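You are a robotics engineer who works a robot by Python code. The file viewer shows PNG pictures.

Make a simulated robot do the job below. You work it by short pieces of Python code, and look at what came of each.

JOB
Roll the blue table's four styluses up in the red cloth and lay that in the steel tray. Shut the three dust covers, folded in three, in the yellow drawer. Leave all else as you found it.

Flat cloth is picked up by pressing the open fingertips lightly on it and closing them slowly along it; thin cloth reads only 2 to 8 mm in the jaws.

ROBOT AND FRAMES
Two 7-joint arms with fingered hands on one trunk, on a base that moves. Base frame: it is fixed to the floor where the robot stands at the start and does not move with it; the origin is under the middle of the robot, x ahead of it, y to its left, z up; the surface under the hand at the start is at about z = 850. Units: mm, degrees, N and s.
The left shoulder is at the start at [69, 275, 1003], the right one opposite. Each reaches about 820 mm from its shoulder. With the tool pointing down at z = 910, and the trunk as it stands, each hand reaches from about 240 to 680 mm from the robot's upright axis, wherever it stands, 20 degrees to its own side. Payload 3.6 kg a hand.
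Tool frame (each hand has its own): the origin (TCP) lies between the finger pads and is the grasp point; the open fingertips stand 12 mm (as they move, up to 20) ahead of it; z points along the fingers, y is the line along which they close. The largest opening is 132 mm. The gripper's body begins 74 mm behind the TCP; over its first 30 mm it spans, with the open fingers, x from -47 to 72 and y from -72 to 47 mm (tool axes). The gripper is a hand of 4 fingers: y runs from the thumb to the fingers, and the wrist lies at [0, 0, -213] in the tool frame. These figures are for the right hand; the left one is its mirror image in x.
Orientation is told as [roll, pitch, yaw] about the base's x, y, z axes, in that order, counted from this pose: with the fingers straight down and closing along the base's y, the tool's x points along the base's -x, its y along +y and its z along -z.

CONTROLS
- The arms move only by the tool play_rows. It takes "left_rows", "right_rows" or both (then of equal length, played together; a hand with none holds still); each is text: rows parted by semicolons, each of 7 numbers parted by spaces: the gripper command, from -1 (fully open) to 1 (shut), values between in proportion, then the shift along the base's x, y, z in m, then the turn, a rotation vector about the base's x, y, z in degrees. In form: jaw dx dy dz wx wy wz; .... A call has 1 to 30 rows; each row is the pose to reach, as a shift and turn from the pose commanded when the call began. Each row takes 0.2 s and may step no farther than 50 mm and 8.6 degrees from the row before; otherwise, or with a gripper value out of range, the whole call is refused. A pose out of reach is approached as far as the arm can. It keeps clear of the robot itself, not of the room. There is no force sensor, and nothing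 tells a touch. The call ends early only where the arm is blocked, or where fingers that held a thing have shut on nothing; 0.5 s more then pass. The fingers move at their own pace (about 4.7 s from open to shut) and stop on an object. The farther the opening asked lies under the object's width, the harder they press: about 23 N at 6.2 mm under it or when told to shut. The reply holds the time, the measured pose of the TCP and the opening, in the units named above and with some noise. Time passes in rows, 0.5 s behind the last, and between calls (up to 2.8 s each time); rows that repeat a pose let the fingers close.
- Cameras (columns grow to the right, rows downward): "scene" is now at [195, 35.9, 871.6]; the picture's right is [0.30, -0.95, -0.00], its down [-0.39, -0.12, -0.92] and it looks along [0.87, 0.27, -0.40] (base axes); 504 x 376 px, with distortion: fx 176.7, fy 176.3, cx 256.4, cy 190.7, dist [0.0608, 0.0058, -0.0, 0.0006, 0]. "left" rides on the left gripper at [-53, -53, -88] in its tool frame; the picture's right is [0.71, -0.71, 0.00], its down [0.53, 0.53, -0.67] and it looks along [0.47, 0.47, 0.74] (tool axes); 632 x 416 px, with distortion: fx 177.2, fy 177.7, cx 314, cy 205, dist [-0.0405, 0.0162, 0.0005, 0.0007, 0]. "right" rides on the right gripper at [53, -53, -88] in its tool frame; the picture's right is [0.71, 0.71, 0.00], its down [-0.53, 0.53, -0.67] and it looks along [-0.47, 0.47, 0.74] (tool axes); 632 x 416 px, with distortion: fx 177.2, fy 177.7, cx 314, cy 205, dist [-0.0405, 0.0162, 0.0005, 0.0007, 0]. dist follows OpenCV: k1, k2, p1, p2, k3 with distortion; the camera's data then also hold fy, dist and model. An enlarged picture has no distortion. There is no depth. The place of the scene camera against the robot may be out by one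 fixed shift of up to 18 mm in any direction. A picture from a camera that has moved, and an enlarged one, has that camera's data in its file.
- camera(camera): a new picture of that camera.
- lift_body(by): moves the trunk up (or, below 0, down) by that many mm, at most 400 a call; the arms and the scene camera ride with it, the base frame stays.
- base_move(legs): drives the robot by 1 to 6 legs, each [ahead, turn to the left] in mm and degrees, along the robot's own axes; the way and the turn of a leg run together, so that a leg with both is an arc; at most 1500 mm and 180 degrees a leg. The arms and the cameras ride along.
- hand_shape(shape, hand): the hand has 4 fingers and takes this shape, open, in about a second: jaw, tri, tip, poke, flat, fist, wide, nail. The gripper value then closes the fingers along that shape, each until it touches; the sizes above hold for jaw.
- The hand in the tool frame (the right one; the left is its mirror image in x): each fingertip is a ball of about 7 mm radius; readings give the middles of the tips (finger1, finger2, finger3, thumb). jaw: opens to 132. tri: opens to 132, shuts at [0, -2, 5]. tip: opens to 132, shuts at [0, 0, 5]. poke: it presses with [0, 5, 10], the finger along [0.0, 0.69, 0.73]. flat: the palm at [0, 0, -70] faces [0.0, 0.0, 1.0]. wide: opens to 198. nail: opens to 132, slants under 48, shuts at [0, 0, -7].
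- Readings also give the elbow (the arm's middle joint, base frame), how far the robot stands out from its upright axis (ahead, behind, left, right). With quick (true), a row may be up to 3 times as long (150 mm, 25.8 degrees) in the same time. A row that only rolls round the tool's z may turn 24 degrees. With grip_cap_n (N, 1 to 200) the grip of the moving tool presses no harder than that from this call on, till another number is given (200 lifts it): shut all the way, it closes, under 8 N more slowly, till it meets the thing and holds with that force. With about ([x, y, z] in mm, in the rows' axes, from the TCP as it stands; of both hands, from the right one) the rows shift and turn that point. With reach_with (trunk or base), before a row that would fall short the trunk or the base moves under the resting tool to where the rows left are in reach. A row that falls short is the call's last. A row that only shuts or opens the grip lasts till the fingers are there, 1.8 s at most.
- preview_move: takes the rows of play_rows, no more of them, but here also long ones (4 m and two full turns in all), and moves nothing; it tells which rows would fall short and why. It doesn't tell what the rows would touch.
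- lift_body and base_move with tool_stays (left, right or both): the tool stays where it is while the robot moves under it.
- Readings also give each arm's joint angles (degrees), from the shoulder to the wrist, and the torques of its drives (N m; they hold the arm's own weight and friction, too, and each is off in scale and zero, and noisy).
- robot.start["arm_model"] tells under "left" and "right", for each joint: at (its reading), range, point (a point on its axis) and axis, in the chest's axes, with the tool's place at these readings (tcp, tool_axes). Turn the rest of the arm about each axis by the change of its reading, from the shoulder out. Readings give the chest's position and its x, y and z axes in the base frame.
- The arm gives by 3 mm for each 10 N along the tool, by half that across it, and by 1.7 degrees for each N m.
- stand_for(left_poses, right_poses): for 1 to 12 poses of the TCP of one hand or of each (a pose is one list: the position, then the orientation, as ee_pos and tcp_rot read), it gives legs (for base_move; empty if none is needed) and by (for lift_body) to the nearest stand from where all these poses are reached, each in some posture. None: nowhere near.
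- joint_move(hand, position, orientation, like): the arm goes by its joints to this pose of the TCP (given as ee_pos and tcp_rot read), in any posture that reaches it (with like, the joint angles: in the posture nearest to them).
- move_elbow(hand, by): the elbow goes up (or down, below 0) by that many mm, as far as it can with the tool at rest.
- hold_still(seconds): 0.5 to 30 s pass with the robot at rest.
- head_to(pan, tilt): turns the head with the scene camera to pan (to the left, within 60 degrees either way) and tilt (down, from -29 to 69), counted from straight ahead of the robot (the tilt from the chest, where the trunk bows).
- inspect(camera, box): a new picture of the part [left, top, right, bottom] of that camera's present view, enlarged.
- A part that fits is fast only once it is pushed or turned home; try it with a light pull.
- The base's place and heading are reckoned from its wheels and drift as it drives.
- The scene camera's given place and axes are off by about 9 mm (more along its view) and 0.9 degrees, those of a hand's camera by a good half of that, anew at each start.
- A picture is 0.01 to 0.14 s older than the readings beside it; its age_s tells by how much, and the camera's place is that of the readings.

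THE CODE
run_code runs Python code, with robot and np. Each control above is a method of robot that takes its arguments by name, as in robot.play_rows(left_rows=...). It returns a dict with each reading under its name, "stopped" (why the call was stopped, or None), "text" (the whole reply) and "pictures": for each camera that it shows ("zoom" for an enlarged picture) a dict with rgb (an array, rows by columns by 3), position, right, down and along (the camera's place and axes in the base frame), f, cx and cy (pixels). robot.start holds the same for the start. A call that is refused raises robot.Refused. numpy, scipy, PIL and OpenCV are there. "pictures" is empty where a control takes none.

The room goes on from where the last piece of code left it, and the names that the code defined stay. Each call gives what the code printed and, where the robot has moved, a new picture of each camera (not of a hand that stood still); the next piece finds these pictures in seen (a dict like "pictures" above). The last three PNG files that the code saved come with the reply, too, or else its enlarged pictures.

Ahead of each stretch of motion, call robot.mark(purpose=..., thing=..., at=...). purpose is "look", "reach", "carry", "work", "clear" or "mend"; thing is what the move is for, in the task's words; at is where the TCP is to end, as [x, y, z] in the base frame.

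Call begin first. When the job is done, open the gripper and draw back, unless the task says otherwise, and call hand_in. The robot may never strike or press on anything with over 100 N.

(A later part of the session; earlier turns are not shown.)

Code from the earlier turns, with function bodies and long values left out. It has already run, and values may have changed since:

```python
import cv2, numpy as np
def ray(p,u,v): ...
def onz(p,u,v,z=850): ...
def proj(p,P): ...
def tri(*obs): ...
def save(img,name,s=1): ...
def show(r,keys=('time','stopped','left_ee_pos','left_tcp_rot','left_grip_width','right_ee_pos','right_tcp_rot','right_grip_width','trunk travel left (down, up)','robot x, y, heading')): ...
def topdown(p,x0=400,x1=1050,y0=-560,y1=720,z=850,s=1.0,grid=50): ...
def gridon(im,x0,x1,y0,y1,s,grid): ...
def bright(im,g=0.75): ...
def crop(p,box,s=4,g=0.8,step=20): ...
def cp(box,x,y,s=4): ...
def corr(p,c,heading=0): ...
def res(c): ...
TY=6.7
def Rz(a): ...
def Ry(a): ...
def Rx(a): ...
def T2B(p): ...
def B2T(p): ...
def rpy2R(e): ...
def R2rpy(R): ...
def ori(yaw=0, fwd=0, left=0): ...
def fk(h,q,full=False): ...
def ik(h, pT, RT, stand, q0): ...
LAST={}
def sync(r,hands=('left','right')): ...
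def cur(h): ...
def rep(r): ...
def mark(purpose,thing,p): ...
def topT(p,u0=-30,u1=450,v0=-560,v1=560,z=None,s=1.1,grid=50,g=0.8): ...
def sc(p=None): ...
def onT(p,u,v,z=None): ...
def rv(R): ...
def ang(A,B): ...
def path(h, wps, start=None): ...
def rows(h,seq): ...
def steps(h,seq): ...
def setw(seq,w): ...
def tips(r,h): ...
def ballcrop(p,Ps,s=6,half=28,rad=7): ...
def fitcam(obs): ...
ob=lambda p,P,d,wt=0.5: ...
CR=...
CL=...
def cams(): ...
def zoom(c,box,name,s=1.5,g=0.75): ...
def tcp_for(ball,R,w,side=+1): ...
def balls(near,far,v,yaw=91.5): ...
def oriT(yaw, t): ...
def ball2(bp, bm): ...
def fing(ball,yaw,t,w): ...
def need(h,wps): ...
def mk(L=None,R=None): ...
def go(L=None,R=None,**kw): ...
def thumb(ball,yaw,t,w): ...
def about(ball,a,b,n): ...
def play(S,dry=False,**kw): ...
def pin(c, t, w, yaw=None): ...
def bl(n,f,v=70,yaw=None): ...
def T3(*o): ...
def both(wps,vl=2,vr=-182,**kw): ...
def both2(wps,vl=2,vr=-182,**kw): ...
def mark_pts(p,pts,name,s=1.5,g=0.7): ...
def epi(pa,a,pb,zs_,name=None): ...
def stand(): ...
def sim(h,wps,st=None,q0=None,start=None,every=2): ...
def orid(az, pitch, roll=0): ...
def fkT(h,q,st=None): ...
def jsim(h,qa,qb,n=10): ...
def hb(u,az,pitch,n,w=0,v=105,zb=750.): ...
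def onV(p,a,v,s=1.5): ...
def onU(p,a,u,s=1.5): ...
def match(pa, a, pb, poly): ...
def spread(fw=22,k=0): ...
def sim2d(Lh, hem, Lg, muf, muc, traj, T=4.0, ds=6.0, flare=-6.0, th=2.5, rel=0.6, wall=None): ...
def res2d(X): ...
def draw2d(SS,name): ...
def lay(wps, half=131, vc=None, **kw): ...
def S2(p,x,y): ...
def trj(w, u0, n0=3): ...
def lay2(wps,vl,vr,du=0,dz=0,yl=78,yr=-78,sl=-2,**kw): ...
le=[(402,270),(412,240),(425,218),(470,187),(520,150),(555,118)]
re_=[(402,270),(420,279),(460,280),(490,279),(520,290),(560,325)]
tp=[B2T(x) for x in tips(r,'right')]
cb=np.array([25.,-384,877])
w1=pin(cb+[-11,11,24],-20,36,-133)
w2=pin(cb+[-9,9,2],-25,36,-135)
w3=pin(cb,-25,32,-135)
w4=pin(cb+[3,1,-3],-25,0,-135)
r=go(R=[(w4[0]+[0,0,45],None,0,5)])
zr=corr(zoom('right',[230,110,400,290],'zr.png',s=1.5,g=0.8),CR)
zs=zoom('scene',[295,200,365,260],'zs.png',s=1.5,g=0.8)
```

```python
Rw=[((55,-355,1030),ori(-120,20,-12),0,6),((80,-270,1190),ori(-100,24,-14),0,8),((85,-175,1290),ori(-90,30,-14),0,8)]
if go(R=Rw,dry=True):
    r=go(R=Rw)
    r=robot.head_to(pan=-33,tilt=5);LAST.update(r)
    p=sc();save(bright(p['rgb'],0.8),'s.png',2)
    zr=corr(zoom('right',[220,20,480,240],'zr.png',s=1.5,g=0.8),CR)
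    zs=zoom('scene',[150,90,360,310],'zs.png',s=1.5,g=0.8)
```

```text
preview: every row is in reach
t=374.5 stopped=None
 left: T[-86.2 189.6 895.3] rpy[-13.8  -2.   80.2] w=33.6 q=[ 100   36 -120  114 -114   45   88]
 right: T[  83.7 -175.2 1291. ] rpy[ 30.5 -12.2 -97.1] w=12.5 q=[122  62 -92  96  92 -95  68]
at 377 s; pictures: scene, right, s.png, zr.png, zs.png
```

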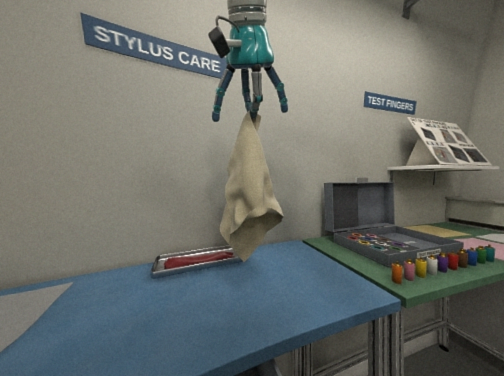

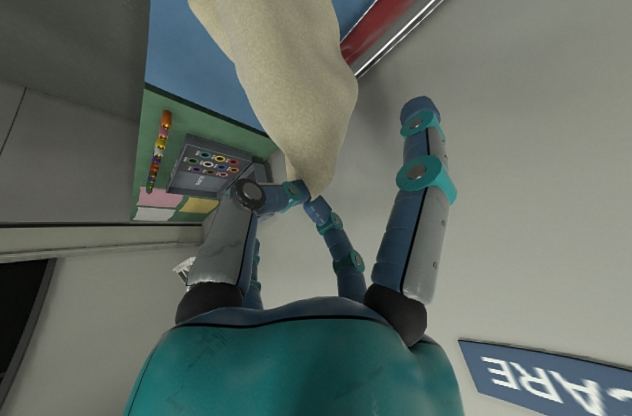

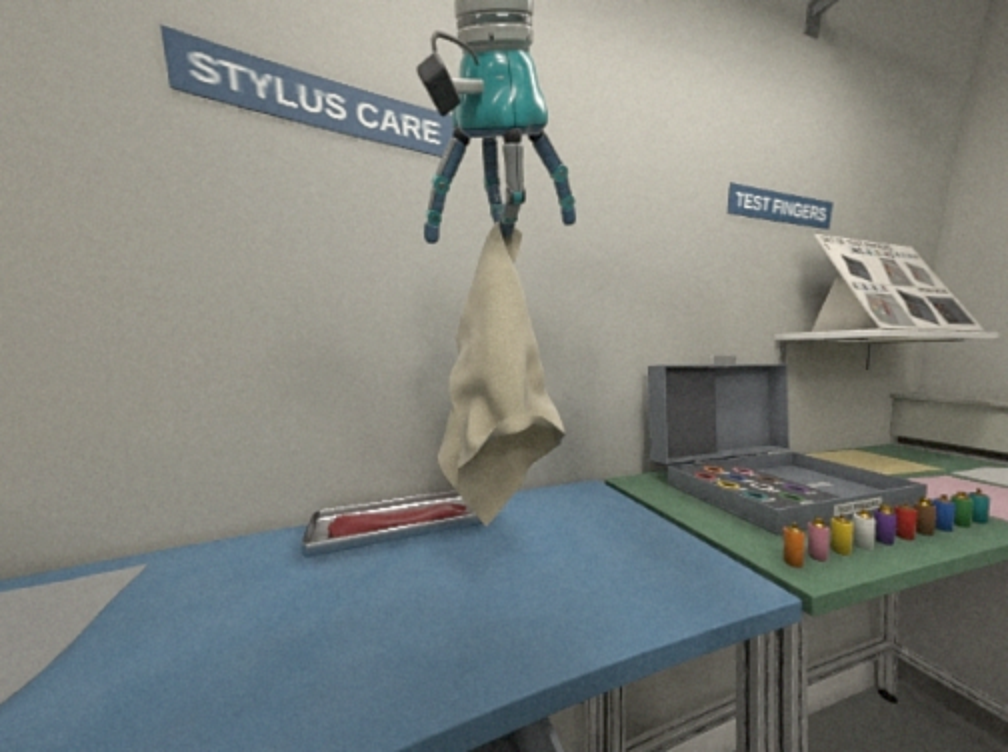

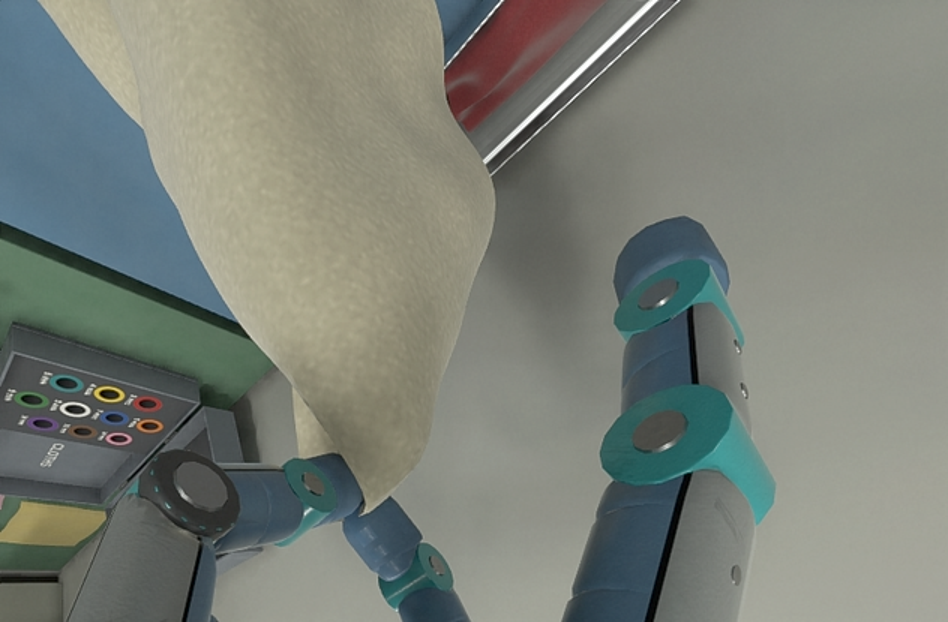

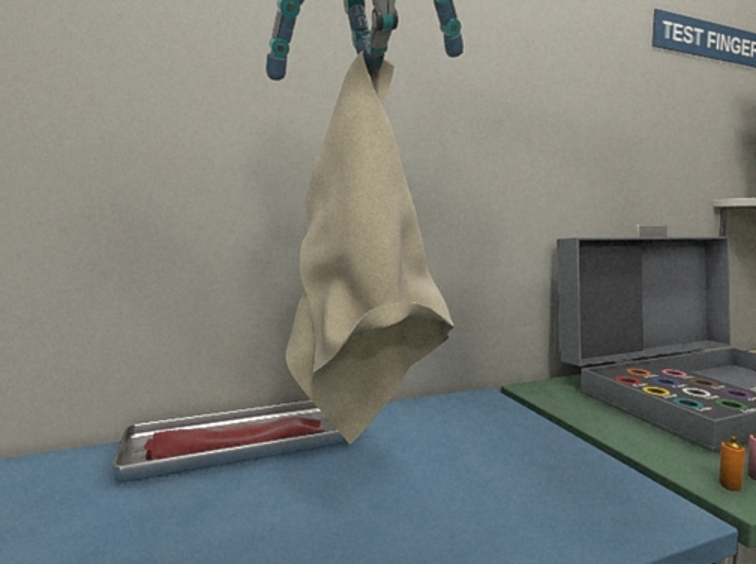

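```python
mark('reach','beige dust cover, second corner',(120,-140,1070))
Rw=[((75,-170,1292),ori(-35,28,-10),0,8),((60,-165,1292),ori(35,26,-5),0,9)]
Lw=[((-60,120,1000),ori(95,30,-25),38,8),((-5,-10,1095),orid(-52,24,-90),40,9)]
if go(L=Lw,R=Rw,dry=True):
    r=go(L=Lw,R=Rw)
    p=sc()
    c=cams();save(bright(c['left']['rgb'],0.8),'l.png',1.5)
    zs=zoom('scene',[160,90,340,290],'zs.png',s=1.5,g=0.8)
```

```text
preview: every row is in reach
t=381.5 stopped=None
 left: T[  -5.9  -10.2 1095.9] rpy[ -0.1  65.9 128. ] w=38.4 q=[  72   36  -70  113 -146   38  140]
 right: T[  58.8 -164.9 1292.6] rpy[-19.4 -18.2  37. ] w=12.2 q=[119  66 -84  99  98 -93 -58]
at 382 s; pictures: scene, right, left, l.png, zs.png
```

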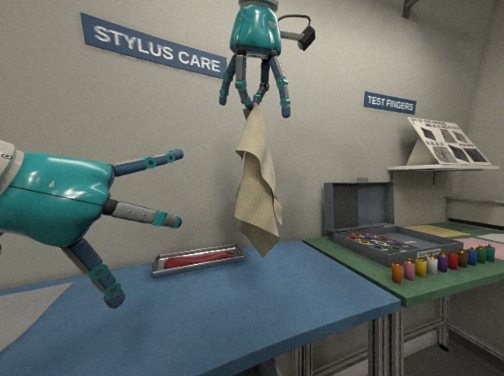

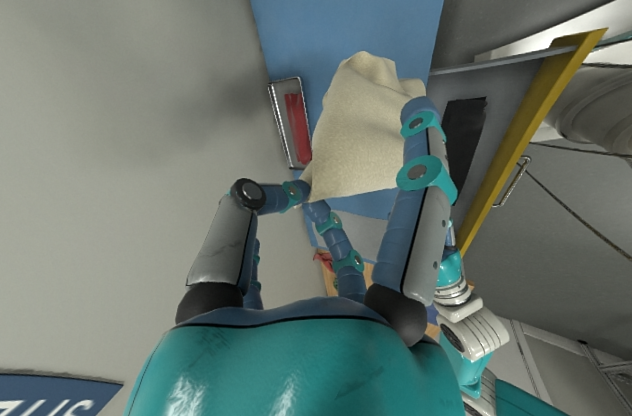

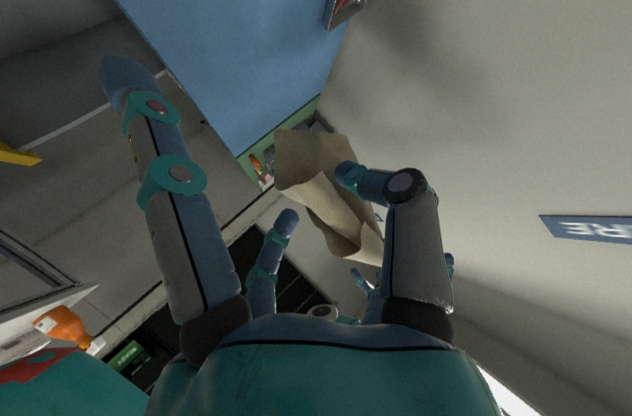

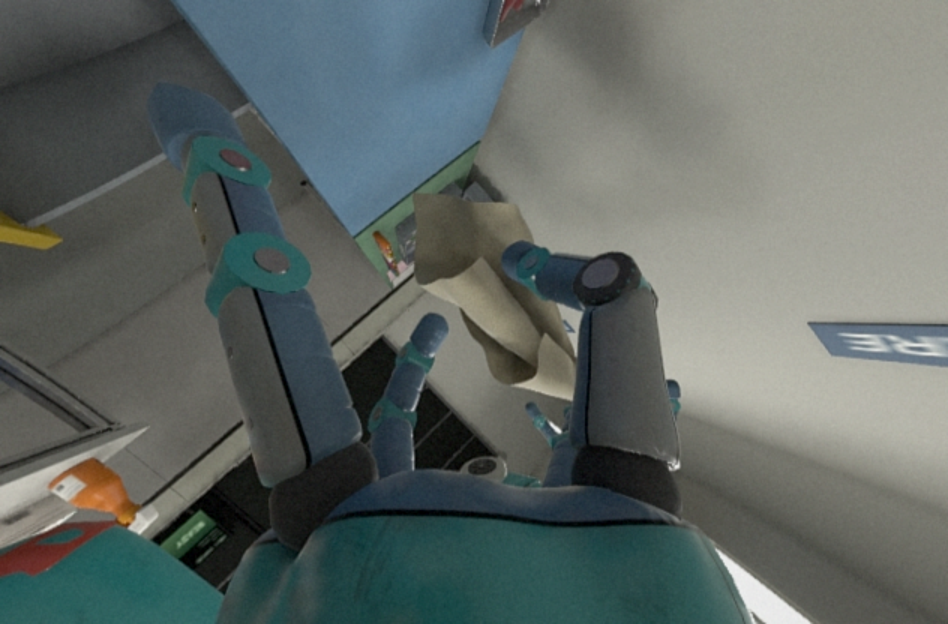

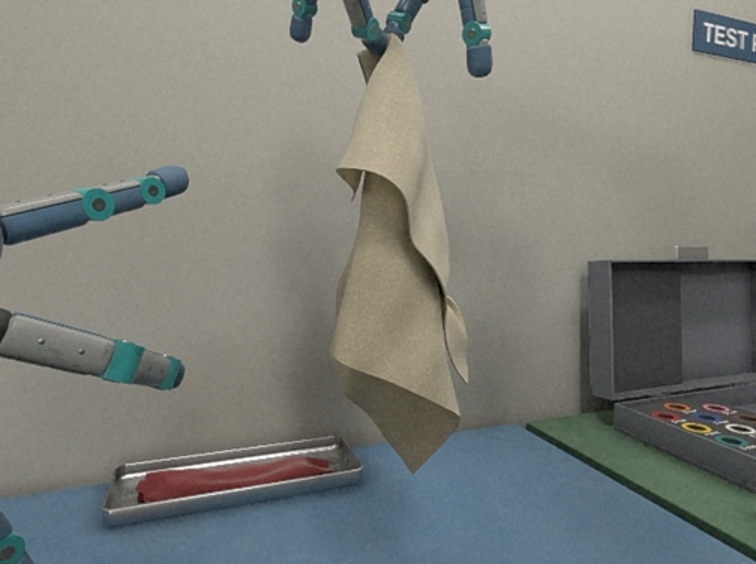

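```python
zl=corr(zoom('left',[250,110,410,290],'zl.png',s=1.5,g=0.7),CL)
zs=zoom('scene',[215,95,305,195],'zs.png',s=1.5,g=0.8)
zs2=zoom('scene',[215,175,305,265],'zs2.png',s=1.5,g=0.8)
```

```text
at 384 s; pictures: zl.png, zs.png, zs2.png
```

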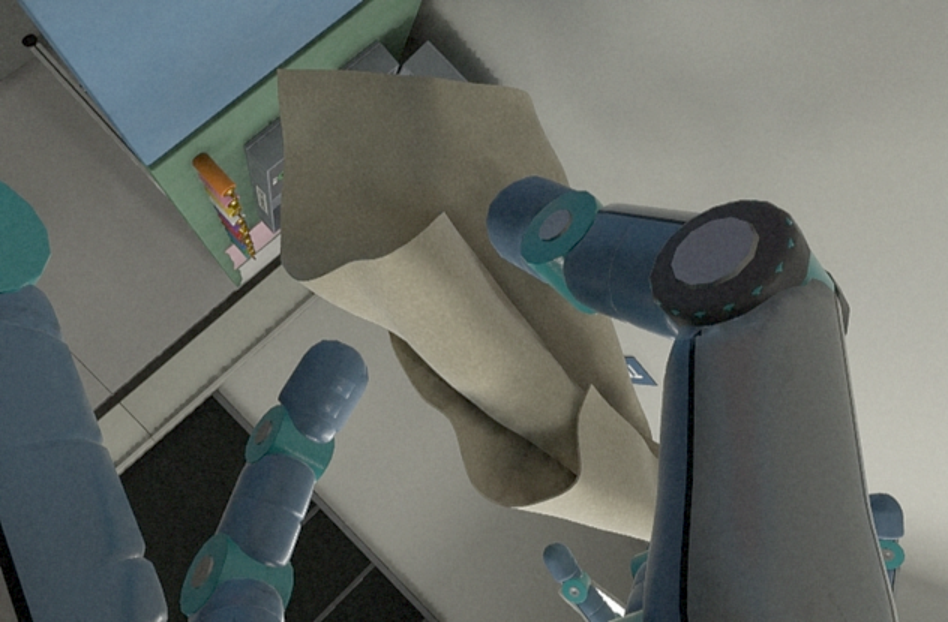

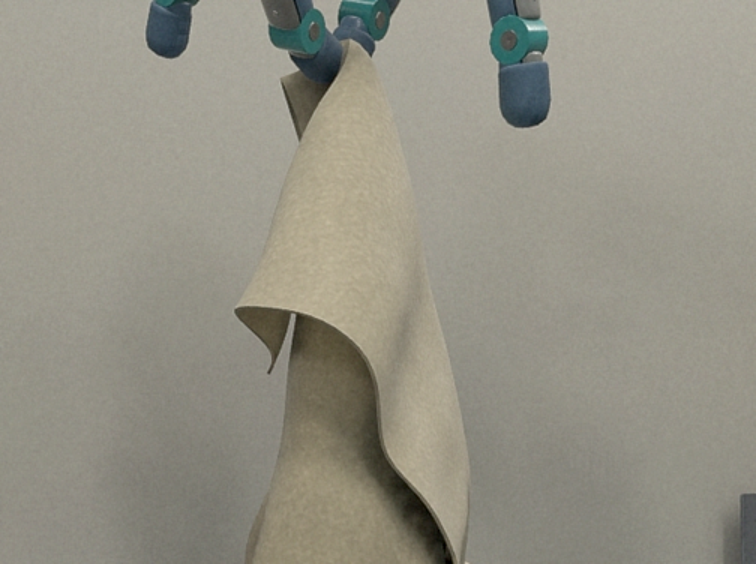

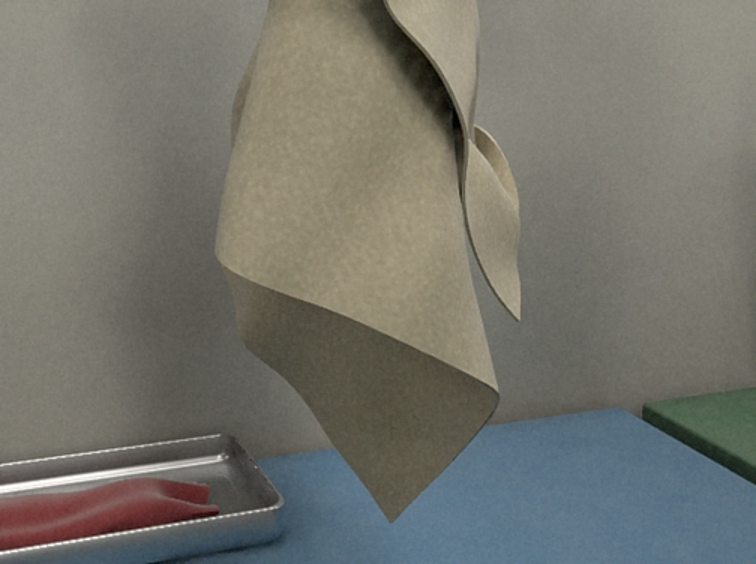

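```python
print('c4',T3((zs2,216,256),(zl,444,212)),'c2',T3((zs,268,375),(zl,590,385)),'c5',T3((zs2,392,522),(zl,278,68)))
lo=[(444,212),(420,237),(385,255),(340,265),(305,281),(283,268)]
for a in[(240,277),(290,295),(350,318),(420,352),(480,382)]: print('lower',a,match(zs2,a,zl,lo))
up=[(444,212),(480,262),(520,312),(555,358),(582,392)]
for a in[(218,220),(228,160),(243,90),(262,20)]: print('upper',a,match(zs2,a,zl,up))
def chain(pa,A,pb,Bp): return [match(pa,a,pb,Bp)[0] for a in A]
print('inner layer',T3((zs2,245,345),(zl,528,92)))
print('left tips',[B2T(x) for x in tips(r,'left')])
```

```text
c4 (array([  52.3, -134.4, 1080.9]), 4.4) c2 (array([  59. , -148.6, 1183.3]), 3.0) c5 (array([  56.1, -197.8,  979.9]), 0.7)
lower (240, 277) (array([  14.6, -131.6, 1078.6]), 0.1)
lower (290, 295) (array([   8.5, -144.1, 1074.1]), 0.0)
lower (350, 318) (array([  -3.8, -157. , 1069.7]), 0.0)
lower (420, 352) (array([  -6.9, -176.6, 1059.1]), 0.0)
lower (480, 382) (array([  -7.3, -194.8, 1052.4]), 3.6)
upper (218, 220) (array([  54. , -136.2, 1087.1]), 0.0)
upper (228, 160) (array([  53.8, -139.4, 1105.6]), 0.2)
upper (243, 90) (array([  54.9, -144.4, 1127. ]), 0.2)
upper (262, 20) (array([  56.5, -150.9, 1148.7]), 0.1)
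inner layer (array([ 120.5, -159.4, 1048.4]), 22.1)
left tips [array([ -34. ,   26.7, 1012.4]), array([ -23. ,  -29.8, 1093.9]), array([  13.3,  -35.7, 1186.4]), array([  16.7,    2.5, 1094.3])]
at 384 s; pictures: none, as the robot has not moved
```

```python
Rw=[((60,-165,1300),ori(80,24,-2),0,6),((60,-165,1305),ori(125,22,0),0,7)]
Lw=[((-5,-30,1070),orid(-66,0,-90),40,6),((0,-70,1040),orid(-75,-30,-90),40,7)]
if go(L=Lw,R=Rw,dry=True):
    r=go(L=Lw,R=Rw)
    p=sc()
    c=cams()
    zl=corr(zoom('left',[220,90,420,290],'zl.png',s=1.5,g=0.7),CL)
    zs=zoom('scene',[195,90,325,270],'zs.png',s=1.5,g=0.8)
```

```text
preview: every row is in reach
t=387.9 stopped=None
 left: T[  -1.5  -70.  1040.2] rpy[179.6  60.  -75. ] w=38.4 q=[  55    9  -79   59 -142  -55  114]
 right: T[  59.  -164.3 1305.8] rpy[-18.5  12.4 123. ] w=11.8 q=[ 116   67  -78   95  102  -95 -152]
at 389 s; pictures: scene, right, left, zl.png, zs.png
```

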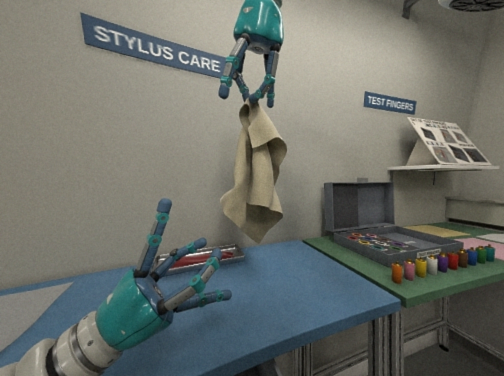

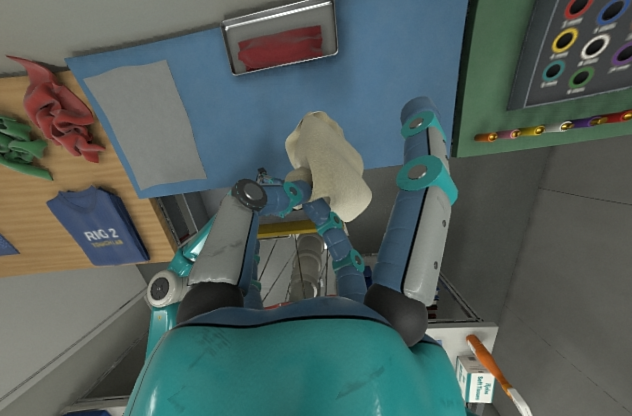

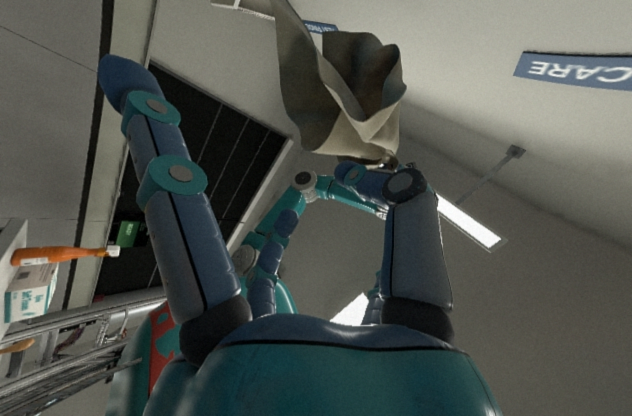

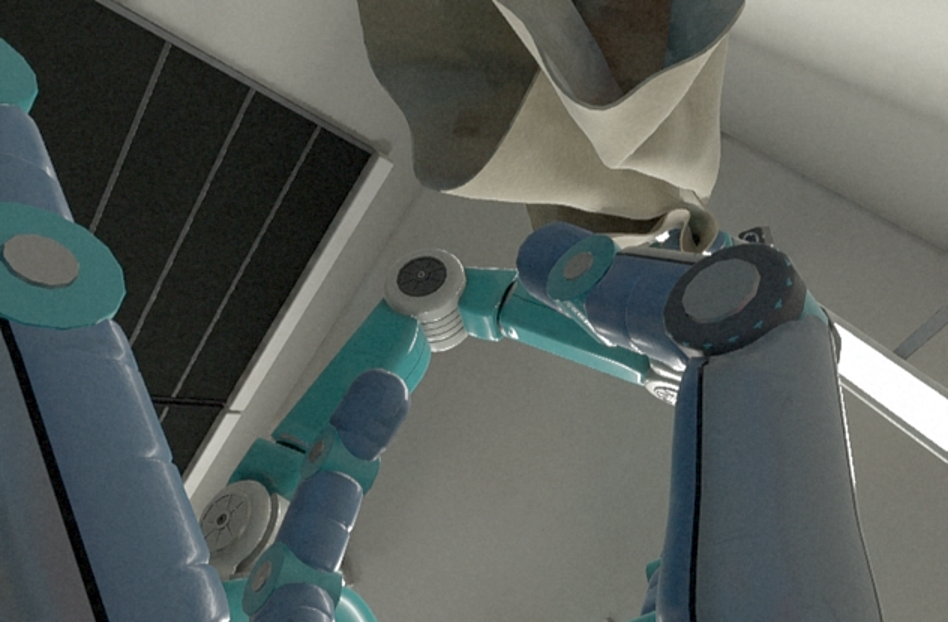

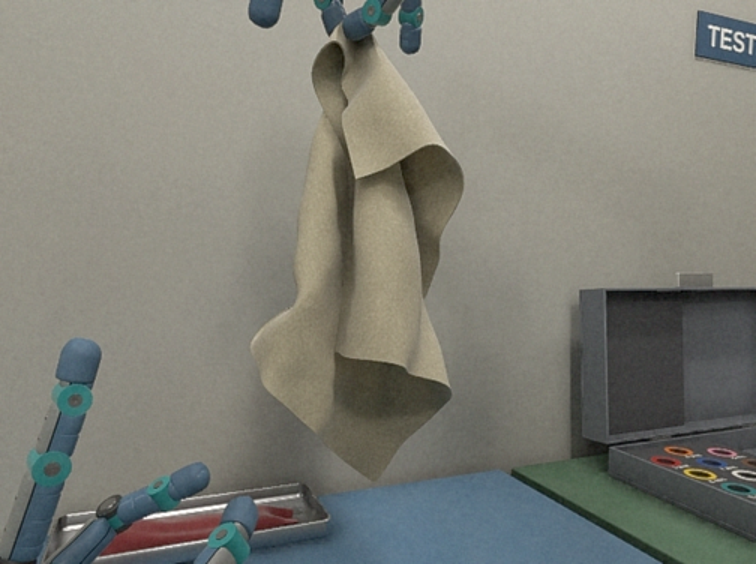

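```python
zl=corr(zoom('left',[265,0,425,175],'zl.png',s=1.5,g=0.7),CL)
zs=zoom('scene',[210,170,295,250],'zs.png',s=1.5,g=0.8)
```

```text
at 389 s; pictures: zl.png, zs.png
```

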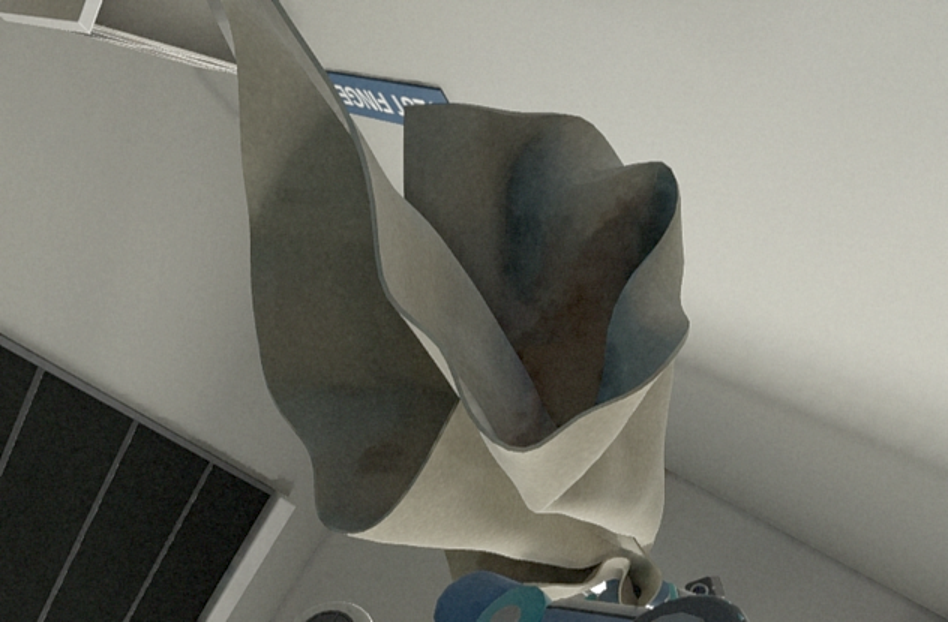

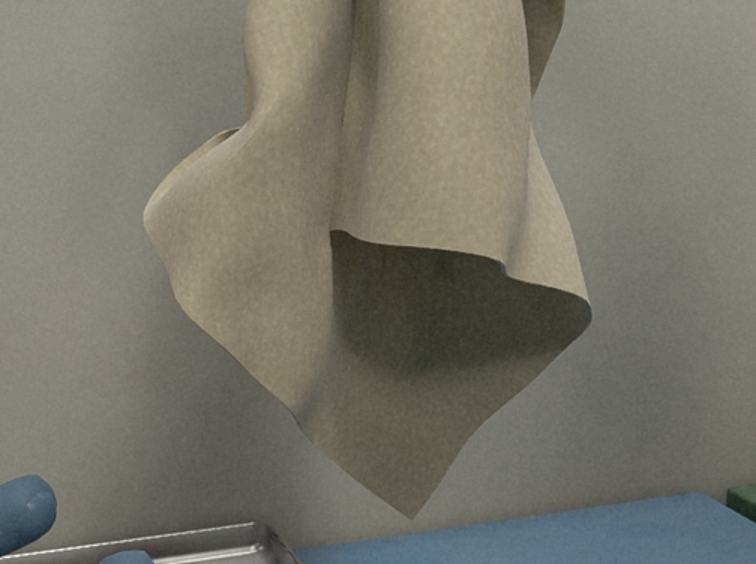

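```python
print('c4',T3((zs,331,231),(zl,460,400)))
lo=[(460,400),(440,435),(410,490),(380,522),(350,534),(322,522),(312,470),(272,398),(255,320),(250,220)]
for a in[(345,232),(360,241),(400,246),(450,252),(500,262),(540,283),(585,303)]: print('lower',a,match(zs,a,zl,lo))
up=[(460,400),(500,440),(560,490),(620,535)]
for a in[(336,180),(343,120),(350,60)]: print('upper',a,match(zs,a,zl,up))
inn=[(330,80),(365,150),(378,260),(400,315),(440,360),(470,410),(495,443),(525,450),(580,415),(650,378),(688,328)]
for a in[(340,465),(298,420),(240,358),(180,305),(160,255),(143,217)]: print('inner',a,match(zs,a,zl,inn))
```

```text
c4 (array([  61.9, -159.9, 1101.1]), 2.6)
lower (345, 232) (array([  30.2, -155. , 1103.9]), 0.0)
lower (360, 241) (array([  21.1, -155.8, 1102.9]), 0.0)
lower (400, 246) (array([  11.5, -163. , 1102.7]), 0.0)
lower (450, 252) (array([   7.4, -175. , 1101.2]), 0.0)
lower (500, 262) (array([  19.6, -195.4, 1095.4]), 0.1)
lower (540, 283) (array([  26.1, -211.1, 1087.7]), 0.1)
lower (585, 303) (array([  50.1, -240. , 1075.3]), 0.0)
upper (336, 180) (array([  64. , -164.1, 1113.9]), 0.1)
upper (343, 120) (array([  64.9, -166.4, 1131.3]), 0.1)
upper (350, 60) (array([  66.1, -168.8, 1148.7]), 0.2)
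inner (340, 465) (array([  84.7, -170.4, 1025.6]), 4.6)
inner (298, 420) (array([  80.4, -158.2, 1038.7]), 0.0)
inner (240, 358) (array([  61.4, -135. , 1064.5]), 0.0)
inner (180, 305) (array([  56.1, -116.9, 1082. ]), 0.0)
inner (160, 255) (array([  69.7, -114.2, 1093.6]), 0.0)
inner (143, 217) (array([  84.7, -112.4, 1102.4]), 0.1)
at 389 s; pictures: none, as the robot has not moved
```

```python
Rw=[((58,-168,1370),ori(60,30,0),0,7),((55,-172,1405),ori(-17,38,0),0,9)]
Lw=[((-8,-72,1038),orid(-74,-35,-90),40,7),((-12,-78,1038),orid(-73,-40,-90),40,9)]
if go(L=Lw,R=Rw,dry=True):
    r=go(L=Lw,R=Rw)
    p=sc()
    c=cams()
    zl=corr(zoom('left',[220,60,420,280],'zl.png',s=1.5,g=0.7),CL)
    zs=zoom('scene',[195,110,325,270],'zs.png',s=1.5,g=0.8)
```

```text
preview: every row is in reach
t=394.7 stopped=None
 left: T[ -13.   -78.8 1038.5] rpy[180.   49.9 -73.1] w=38.4 q=[  52    1  -78   48 -142  -67  112]
 right: T[  54.3 -171.5 1405.5] rpy[ 13.  -36.  -21.5] w=11.5 q=[129  69 -81  94  96 -94 -11]
at 395 s; pictures: scene, right, left, zl.png, zs.png
```

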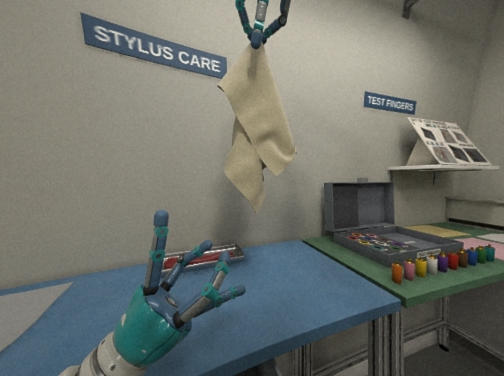

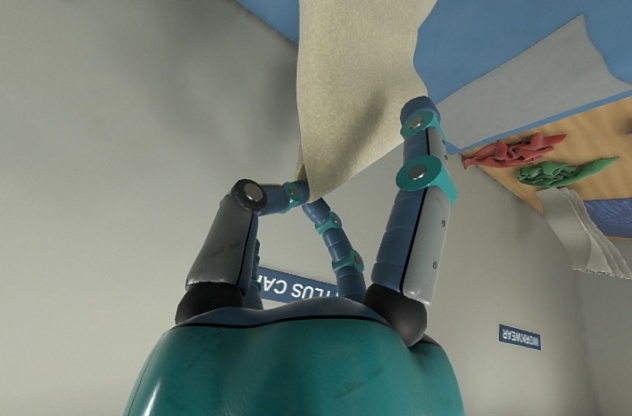

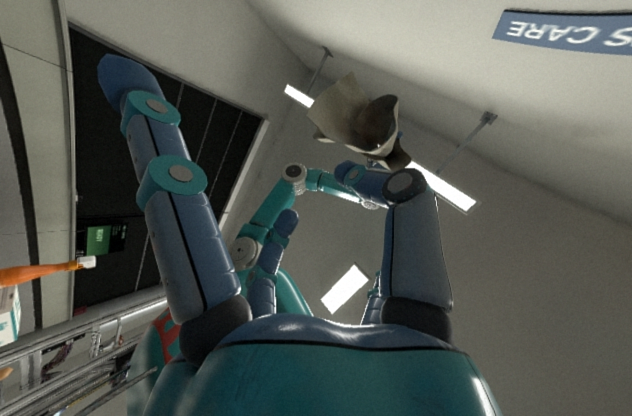

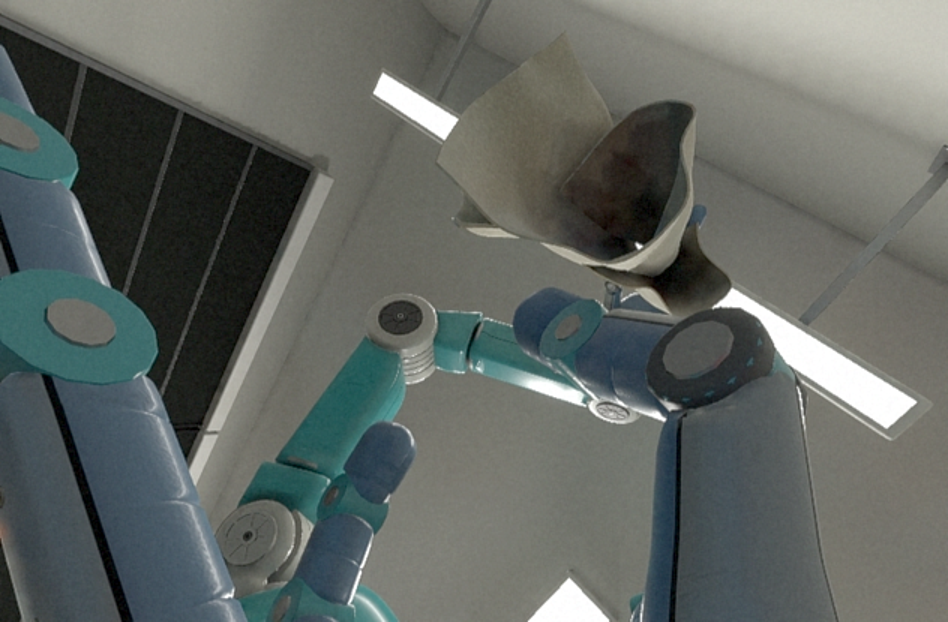

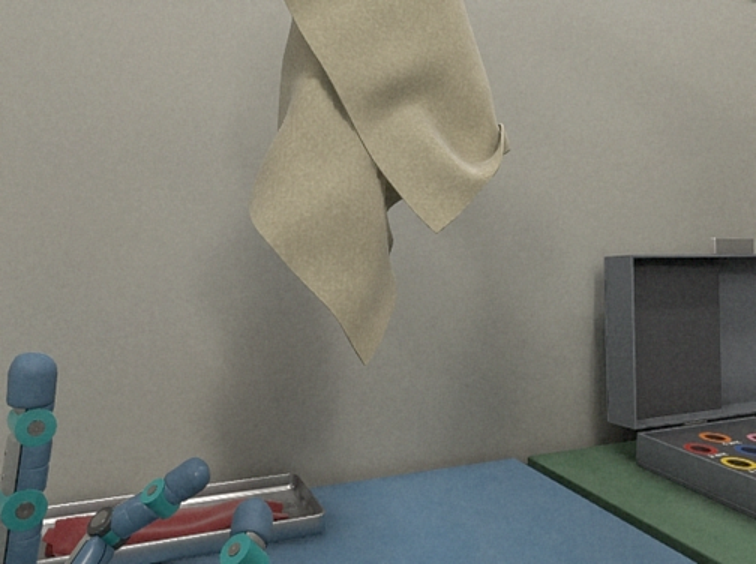

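```python
for b in[(565,33),(438,163),(455,220),(562,187),(690,105)]: print(b,T3((zs,365,365),(zl,*b)),T3((zs,437,232),(zl,*b)))
e1=[(565,33),(520,63),(470,103),(450,135),(438,163),(470,195),(520,236),(580,258),(625,266),(665,232),(682,170),(692,110)]
e2=[(565,33),(590,80),(612,122),(590,152),(562,187)]
for a in[(350,340),(330,308),(300,278),(270,245),(252,215)]: print('a',a,match(zs,a,zl,e1),match(zs,a,zl,e2))
for a in[(378,343),(390,315),(396,290),(392,250)]: print('b',a,match(zs,a,zl,e1),match(zs,a,zl,e2))
```

```text
(565, 33) (array([  70.4, -168.1, 1085.7]), 21.6) (array([  96.6, -228.9, 1164.2]), 21.4)
(438, 163) (array([  24.8, -166.9, 1086.6]), 3.6) (array([  26.8, -215.9, 1151.6]), 4.1)
(455, 220) (array([  10.5, -157. , 1092.6]), 7.9) (array([   7. , -199.1, 1155.5]), 2.4)
(562, 187) (array([  32.4, -147.8, 1095.7]), 25.9) (array([  37.7, -189.7, 1165.7]), 27.6)
(690, 105) (array([  61.5, -140.9, 1090.6]), 42.3) (array([  79.4, -183.2, 1166.5]), 52.2)
a (350, 340) (array([  46.9, -169.8, 1093.7]), 0.0) (array([  76.5, -168. , 1096.1]), 14.1)
a (330, 308) (array([  22.7, -149.5, 1115.1]), 0.0) (array([  83.5, -167. , 1109.6]), 4.0)
a (300, 278) (array([  24.2, -134. , 1130.5]), 0.1) (array([  78.3, -150.1, 1126.4]), 0.0)
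a (270, 245) (array([  29.8, -120.3, 1146.7]), 0.1) (array([  76.6, -138. , 1142.7]), 6.7)
a (252, 215) (array([  35.6, -112.7, 1161.4]), 0.0) (array([  80. , -136. , 1155.8]), 15.0)
b (378, 343) (array([  25.1, -175.1, 1097. ]), 2.6) (array([  74.3, -177.7, 1097.7]), 21.8)
b (390, 315) (array([  25.8, -184.1, 1110. ]), 0.3) (array([  79.7, -188.7, 1113.1]), 21.0)
b (396, 290) (array([  42.5, -195.5, 1121.5]), 0.0) (array([  85.1, -197.2, 1126.8]), 18.9)
b (392, 250) (array([  70.2, -205.5, 1143.1]), 0.0) (array([  94.5, -205.6, 1148.1]), 11.6)
at 395 s; pictures: none, as the robot has not moved
```

```python
cq=np.array([25.,-165,1106]);Rq=orid(-84,-46,-90);pq=cq-Rq[:,2]*5
Lw=[(pq-Rq[:,2]*42,orid(-82,-45,-90),38,4),(pq,Rq,36,4)]
if go(L=Lw,dry=True):
    r=go(L=Lw)
    zl=corr(zoom('left',[230,110,400,290],'zl.png',s=1.5,g=0.7),CL)
    zs=zoom('scene',[215,160,305,250],'zs.png',s=1.5,g=0.8)
```

```text
preview: left hand would fall short: row 2, 3, 4, 5, 6, 7, 8 (row 2: the arm would meet the robot's body; short by 8.0 mm and 1.0 degrees; the last pose is in reach with the trunk moved by -200.0 mm; with reach_with the robot looks for a place from which the rows are in reach)
at 395 s; pictures: scene
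```

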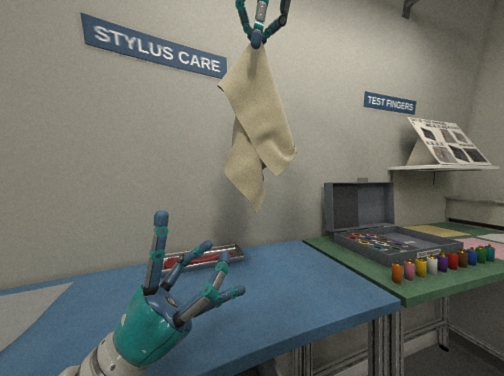

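```python
for az,pt,dv in((-76,-36,0),(-72,-42,0),(-80,-42,35),(-80,-44,55)):
    Rq=orid(az,pt,-90);pq=cq+[-dv*0.3,dv,0]-Rq[:,2]*5
    Lw=[(pq-Rq[:,2]*42,Rq,38,4),(pq,Rq,36,4)]
    print(az,pt,dv,go(L=Lw,dry=True))
```

```text
preview: left hand would fall short: row 7, 8 (row 7: the arm would meet the robot's body; short by 10.0 mm and 0.0 degrees; the last pose is in reach with the trunk moved by -100.0 mm; with reach_with the robot looks for a place from which the rows are in reach)
-76 -36 0 False
preview: left hand would fall short: row 4, 5, 6, 7, 8 (row 4: the arm would meet the robot's body; short by 17.0 mm and 0.0 degrees; the last pose is in reach with the trunk moved by -100.0 mm; with reach_with the robot looks for a place from which the rows are in reach)
-72 -42 0 False
preview: left hand would fall short: row 8 (row 8: the arm would meet the robot's body; short by 6.0 mm and 0.0 degrees; the last pose is in reach with the trunk moved by -100.0 mm; with reach_with the robot looks for a place from which the rows are in reach)
-80 -42 35 False
preview: every row is in reach
-80 -44 55 True
at 395 s; pictures: scene
```

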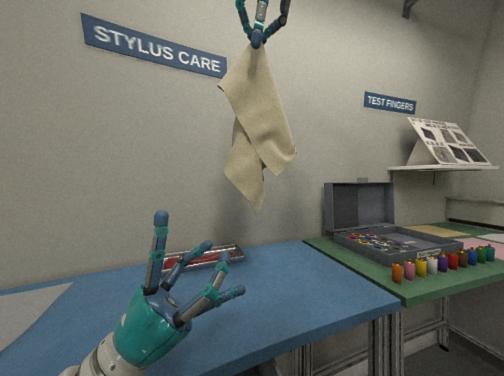

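```python
sh=np.array([-16.,58,0]);cq=np.array([25.,-165,1106])+sh;Rq=orid(-82,-44,-90);pq=cq-Rq[:,2]*5
pR=cur('right')[0]
Lw=[(pq-Rq[:,2]*58,Rq,38,10)];Rw=[(pR+sh,None,0,10)]
if go(L=Lw,R=Rw,dry=True):
    r=go(L=Lw,R=Rw)
    p=sc()
    zl=corr(zoom('left',[230,100,400,280],'zl.png',s=1.5,g=0.7),CL)
    zs=zoom('scene',[185,150,285,260],'zs.png',s=1.5,g=0.8)
```

```text
preview: every row is in reach
t=397.3 stopped=None
 left: T[   2.   -61.9 1063. ] rpy[179.7  46.  -82.1] w=37.8 q=[  58   -3  -79   34 -143  -80  126]
 right: T[  38.3 -113.6 1405.4] rpy[ 12.9 -36.  -21.4] w=11.5 q=[131  61 -82  93  98 -94  -4]
at 398 s; pictures: scene, right, left, zl.png, zs.png
```

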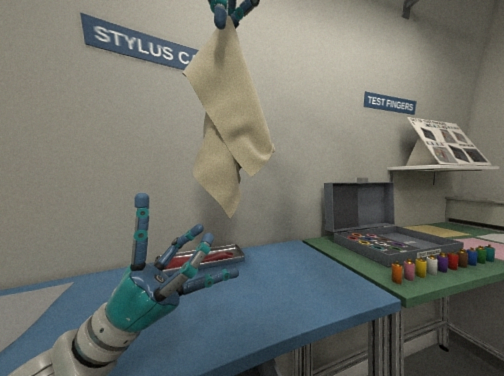

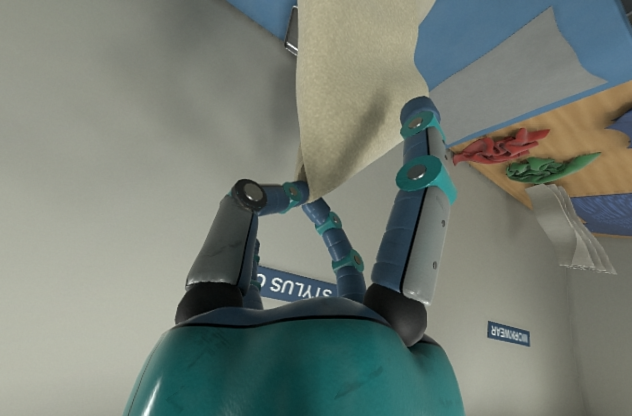

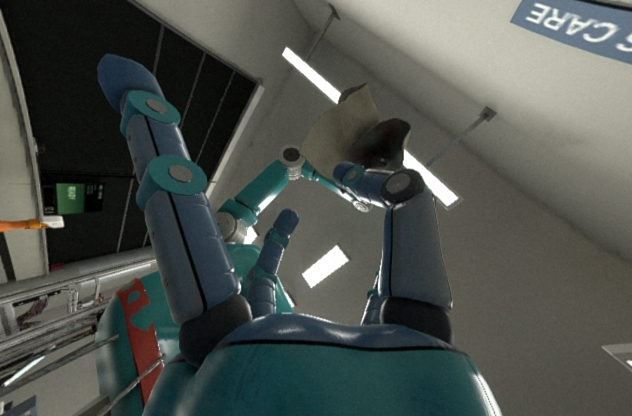

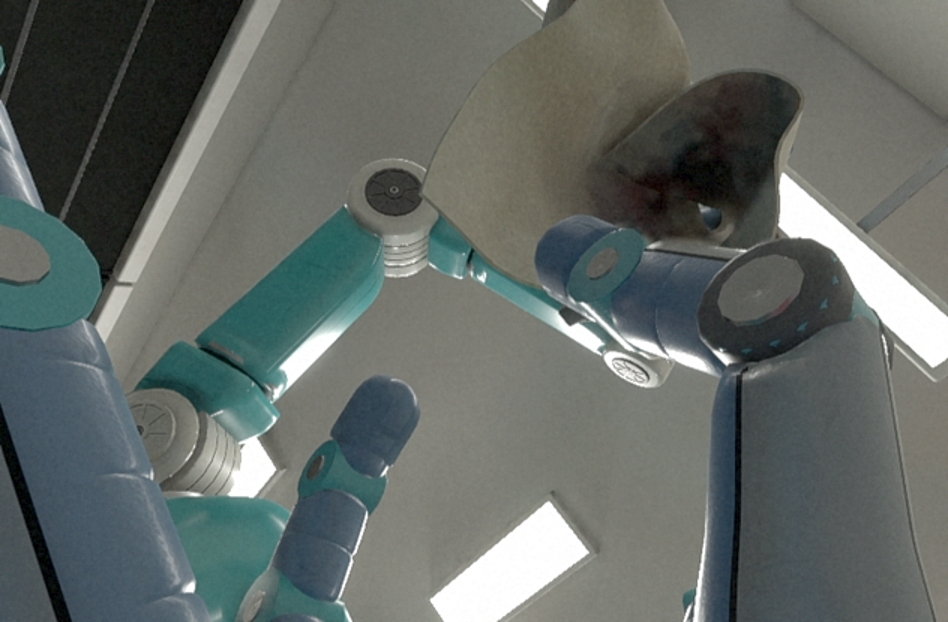

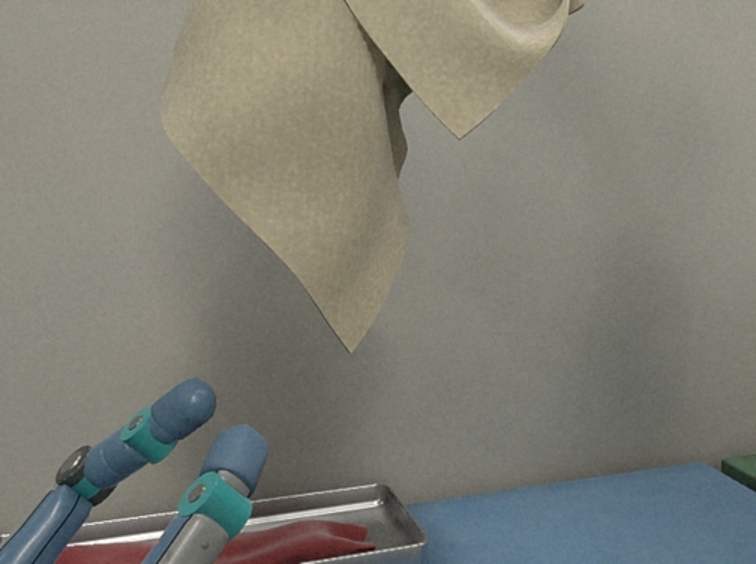

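```python
tipq,e=T3((zs,352,353),(zl,421,192));print(tipq,e)
tp=[B2T(x) for x in tips(r,'left')];print(tp,'scene sees',onU(zs,(192,402),tp[3][0]),onU(zs,(240,450),tp[1][0]))
off=tp[3]-onU(zs,(192,402),tp[3][0])
zs_=dict(zs);zs_['position']=np.array(zs['position'])+Rz(TY)@off
tipq,e=T3((zs_,352,353),(zl,421,192));print('in the left hand frame',tipq,e)
cq=tipq+[0,1,19];pq=cq-Rq[:,2]*5
r=go(L=[(pq-Rq[:,2]*25,Rq,36,3),(pq,Rq,34,4)])
zl=corr(zoom('left',[230,110,400,290],'zl.png',s=1.5,g=0.7),CL)
zs=zoom('scene',[185,160,275,250],'zs.png',s=1.5,g=0.8)
```

```text
[   4.7 -112.  1086.6] 4.1
[array([  10.8, -121.4,  988.9]), array([ -22.7,  -69.1, 1066.9]), array([  -8.5,    9.5, 1126.4]), array([  26.5,  -62.3, 1066.7])] scene sees [  26.5  -68.  1066.6] [ -22.7  -76.8 1065.8]
in the left hand frame [   6.5 -108.5 1084.8] 2.0
t=399.8 stopped=None
 left: T[   5.2 -104.5 1100.7] rpy[179.7  46.  -82.2] w=33.3 q=[  62   -6  -78   36 -140  -74  124]
 right: T[  38.4 -114.1 1405.3] rpy[ 13.  -36.  -21.4] w=11.5 q=[131  61 -82  93  98 -94  -4]
at 400 s; pictures: scene, left, zl.png, zs.png
```

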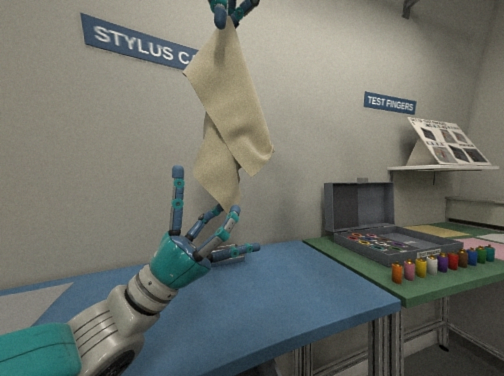

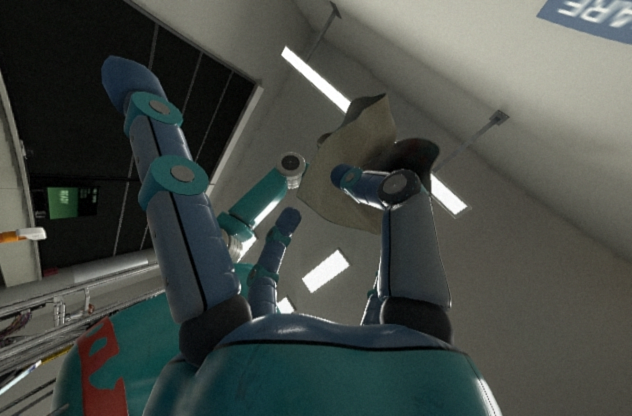

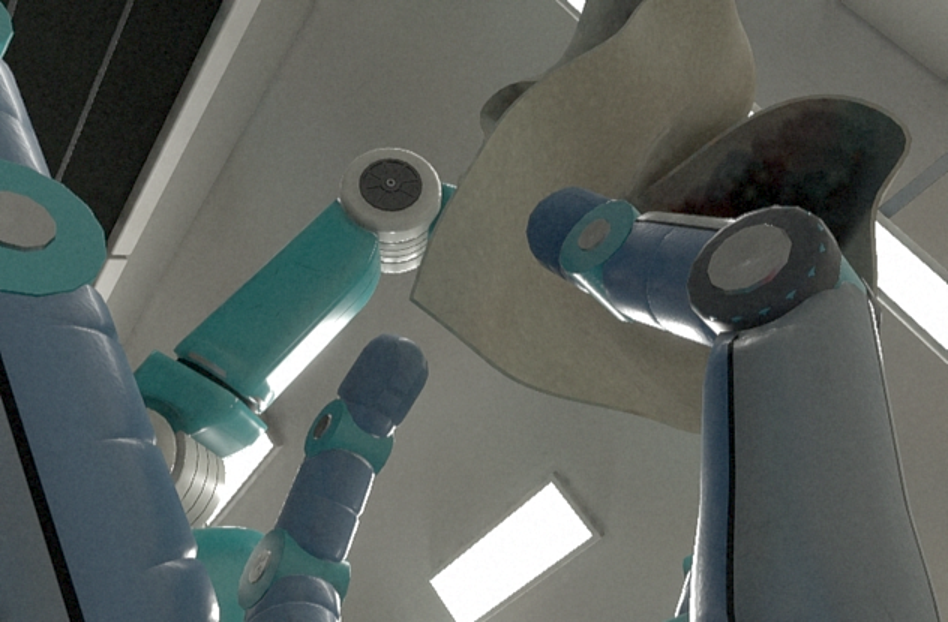

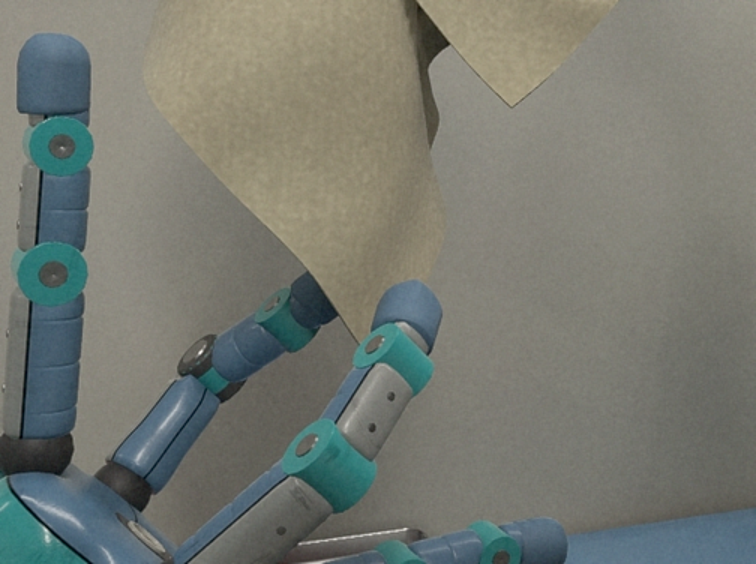

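```python
r=go(L=[(pq+[0,-1,3],None,26,2),(None,None,0,6),(None,None,0,1)])
zs=zoom('scene',[185,160,275,250],'zs.png',s=1.5,g=0.8)
Lw=[((0,-60,1100),orid(-74,-22,-90),0,4),((-2,0,1120),orid(-60,14,-90),0,5),((10,80,1200),ori(92,28,-35),0,7),((25,165,1295),ori(82,30,-5),0,7)]
Rw=[((42,-116,1385),ori(-22,36,0),0,4),((48,-118,1335),ori(-35,32,2),0,5),((50,-100,1220),ori(-60,25,8),0,7),((45,-35,1085),ori(-88,22,22),0,7)]
S=mk(Lw,Rw);print([round(float(np.linalg.norm(a[0]-b[0]))) for a,b in zip(S['left'],S['right'])])
print(play(S,dry=True))
```

```text
t=403.6 stopped=None
 left: T[   4.9 -105.2 1103.5] rpy[179.6  46.  -82.2] w=7.0 q=[  62   -5  -77   37 -140  -73  124]
 right: T[  38.4 -114.  1405.3] rpy[ 13.  -36.  -21.4] w=11.5 q=[131  61 -82  93  98 -94  -4]
[302, 299, 297, 293, 289, 284, 279, 272, 265, 258, 250, 242, 233, 222, 211, 201, 193, 187, 184, 185, 190, 200, 216, 237, 259, 278, 291]
preview: every row is in reach
True
at 404 s; pictures: scene, left, zs.png
```

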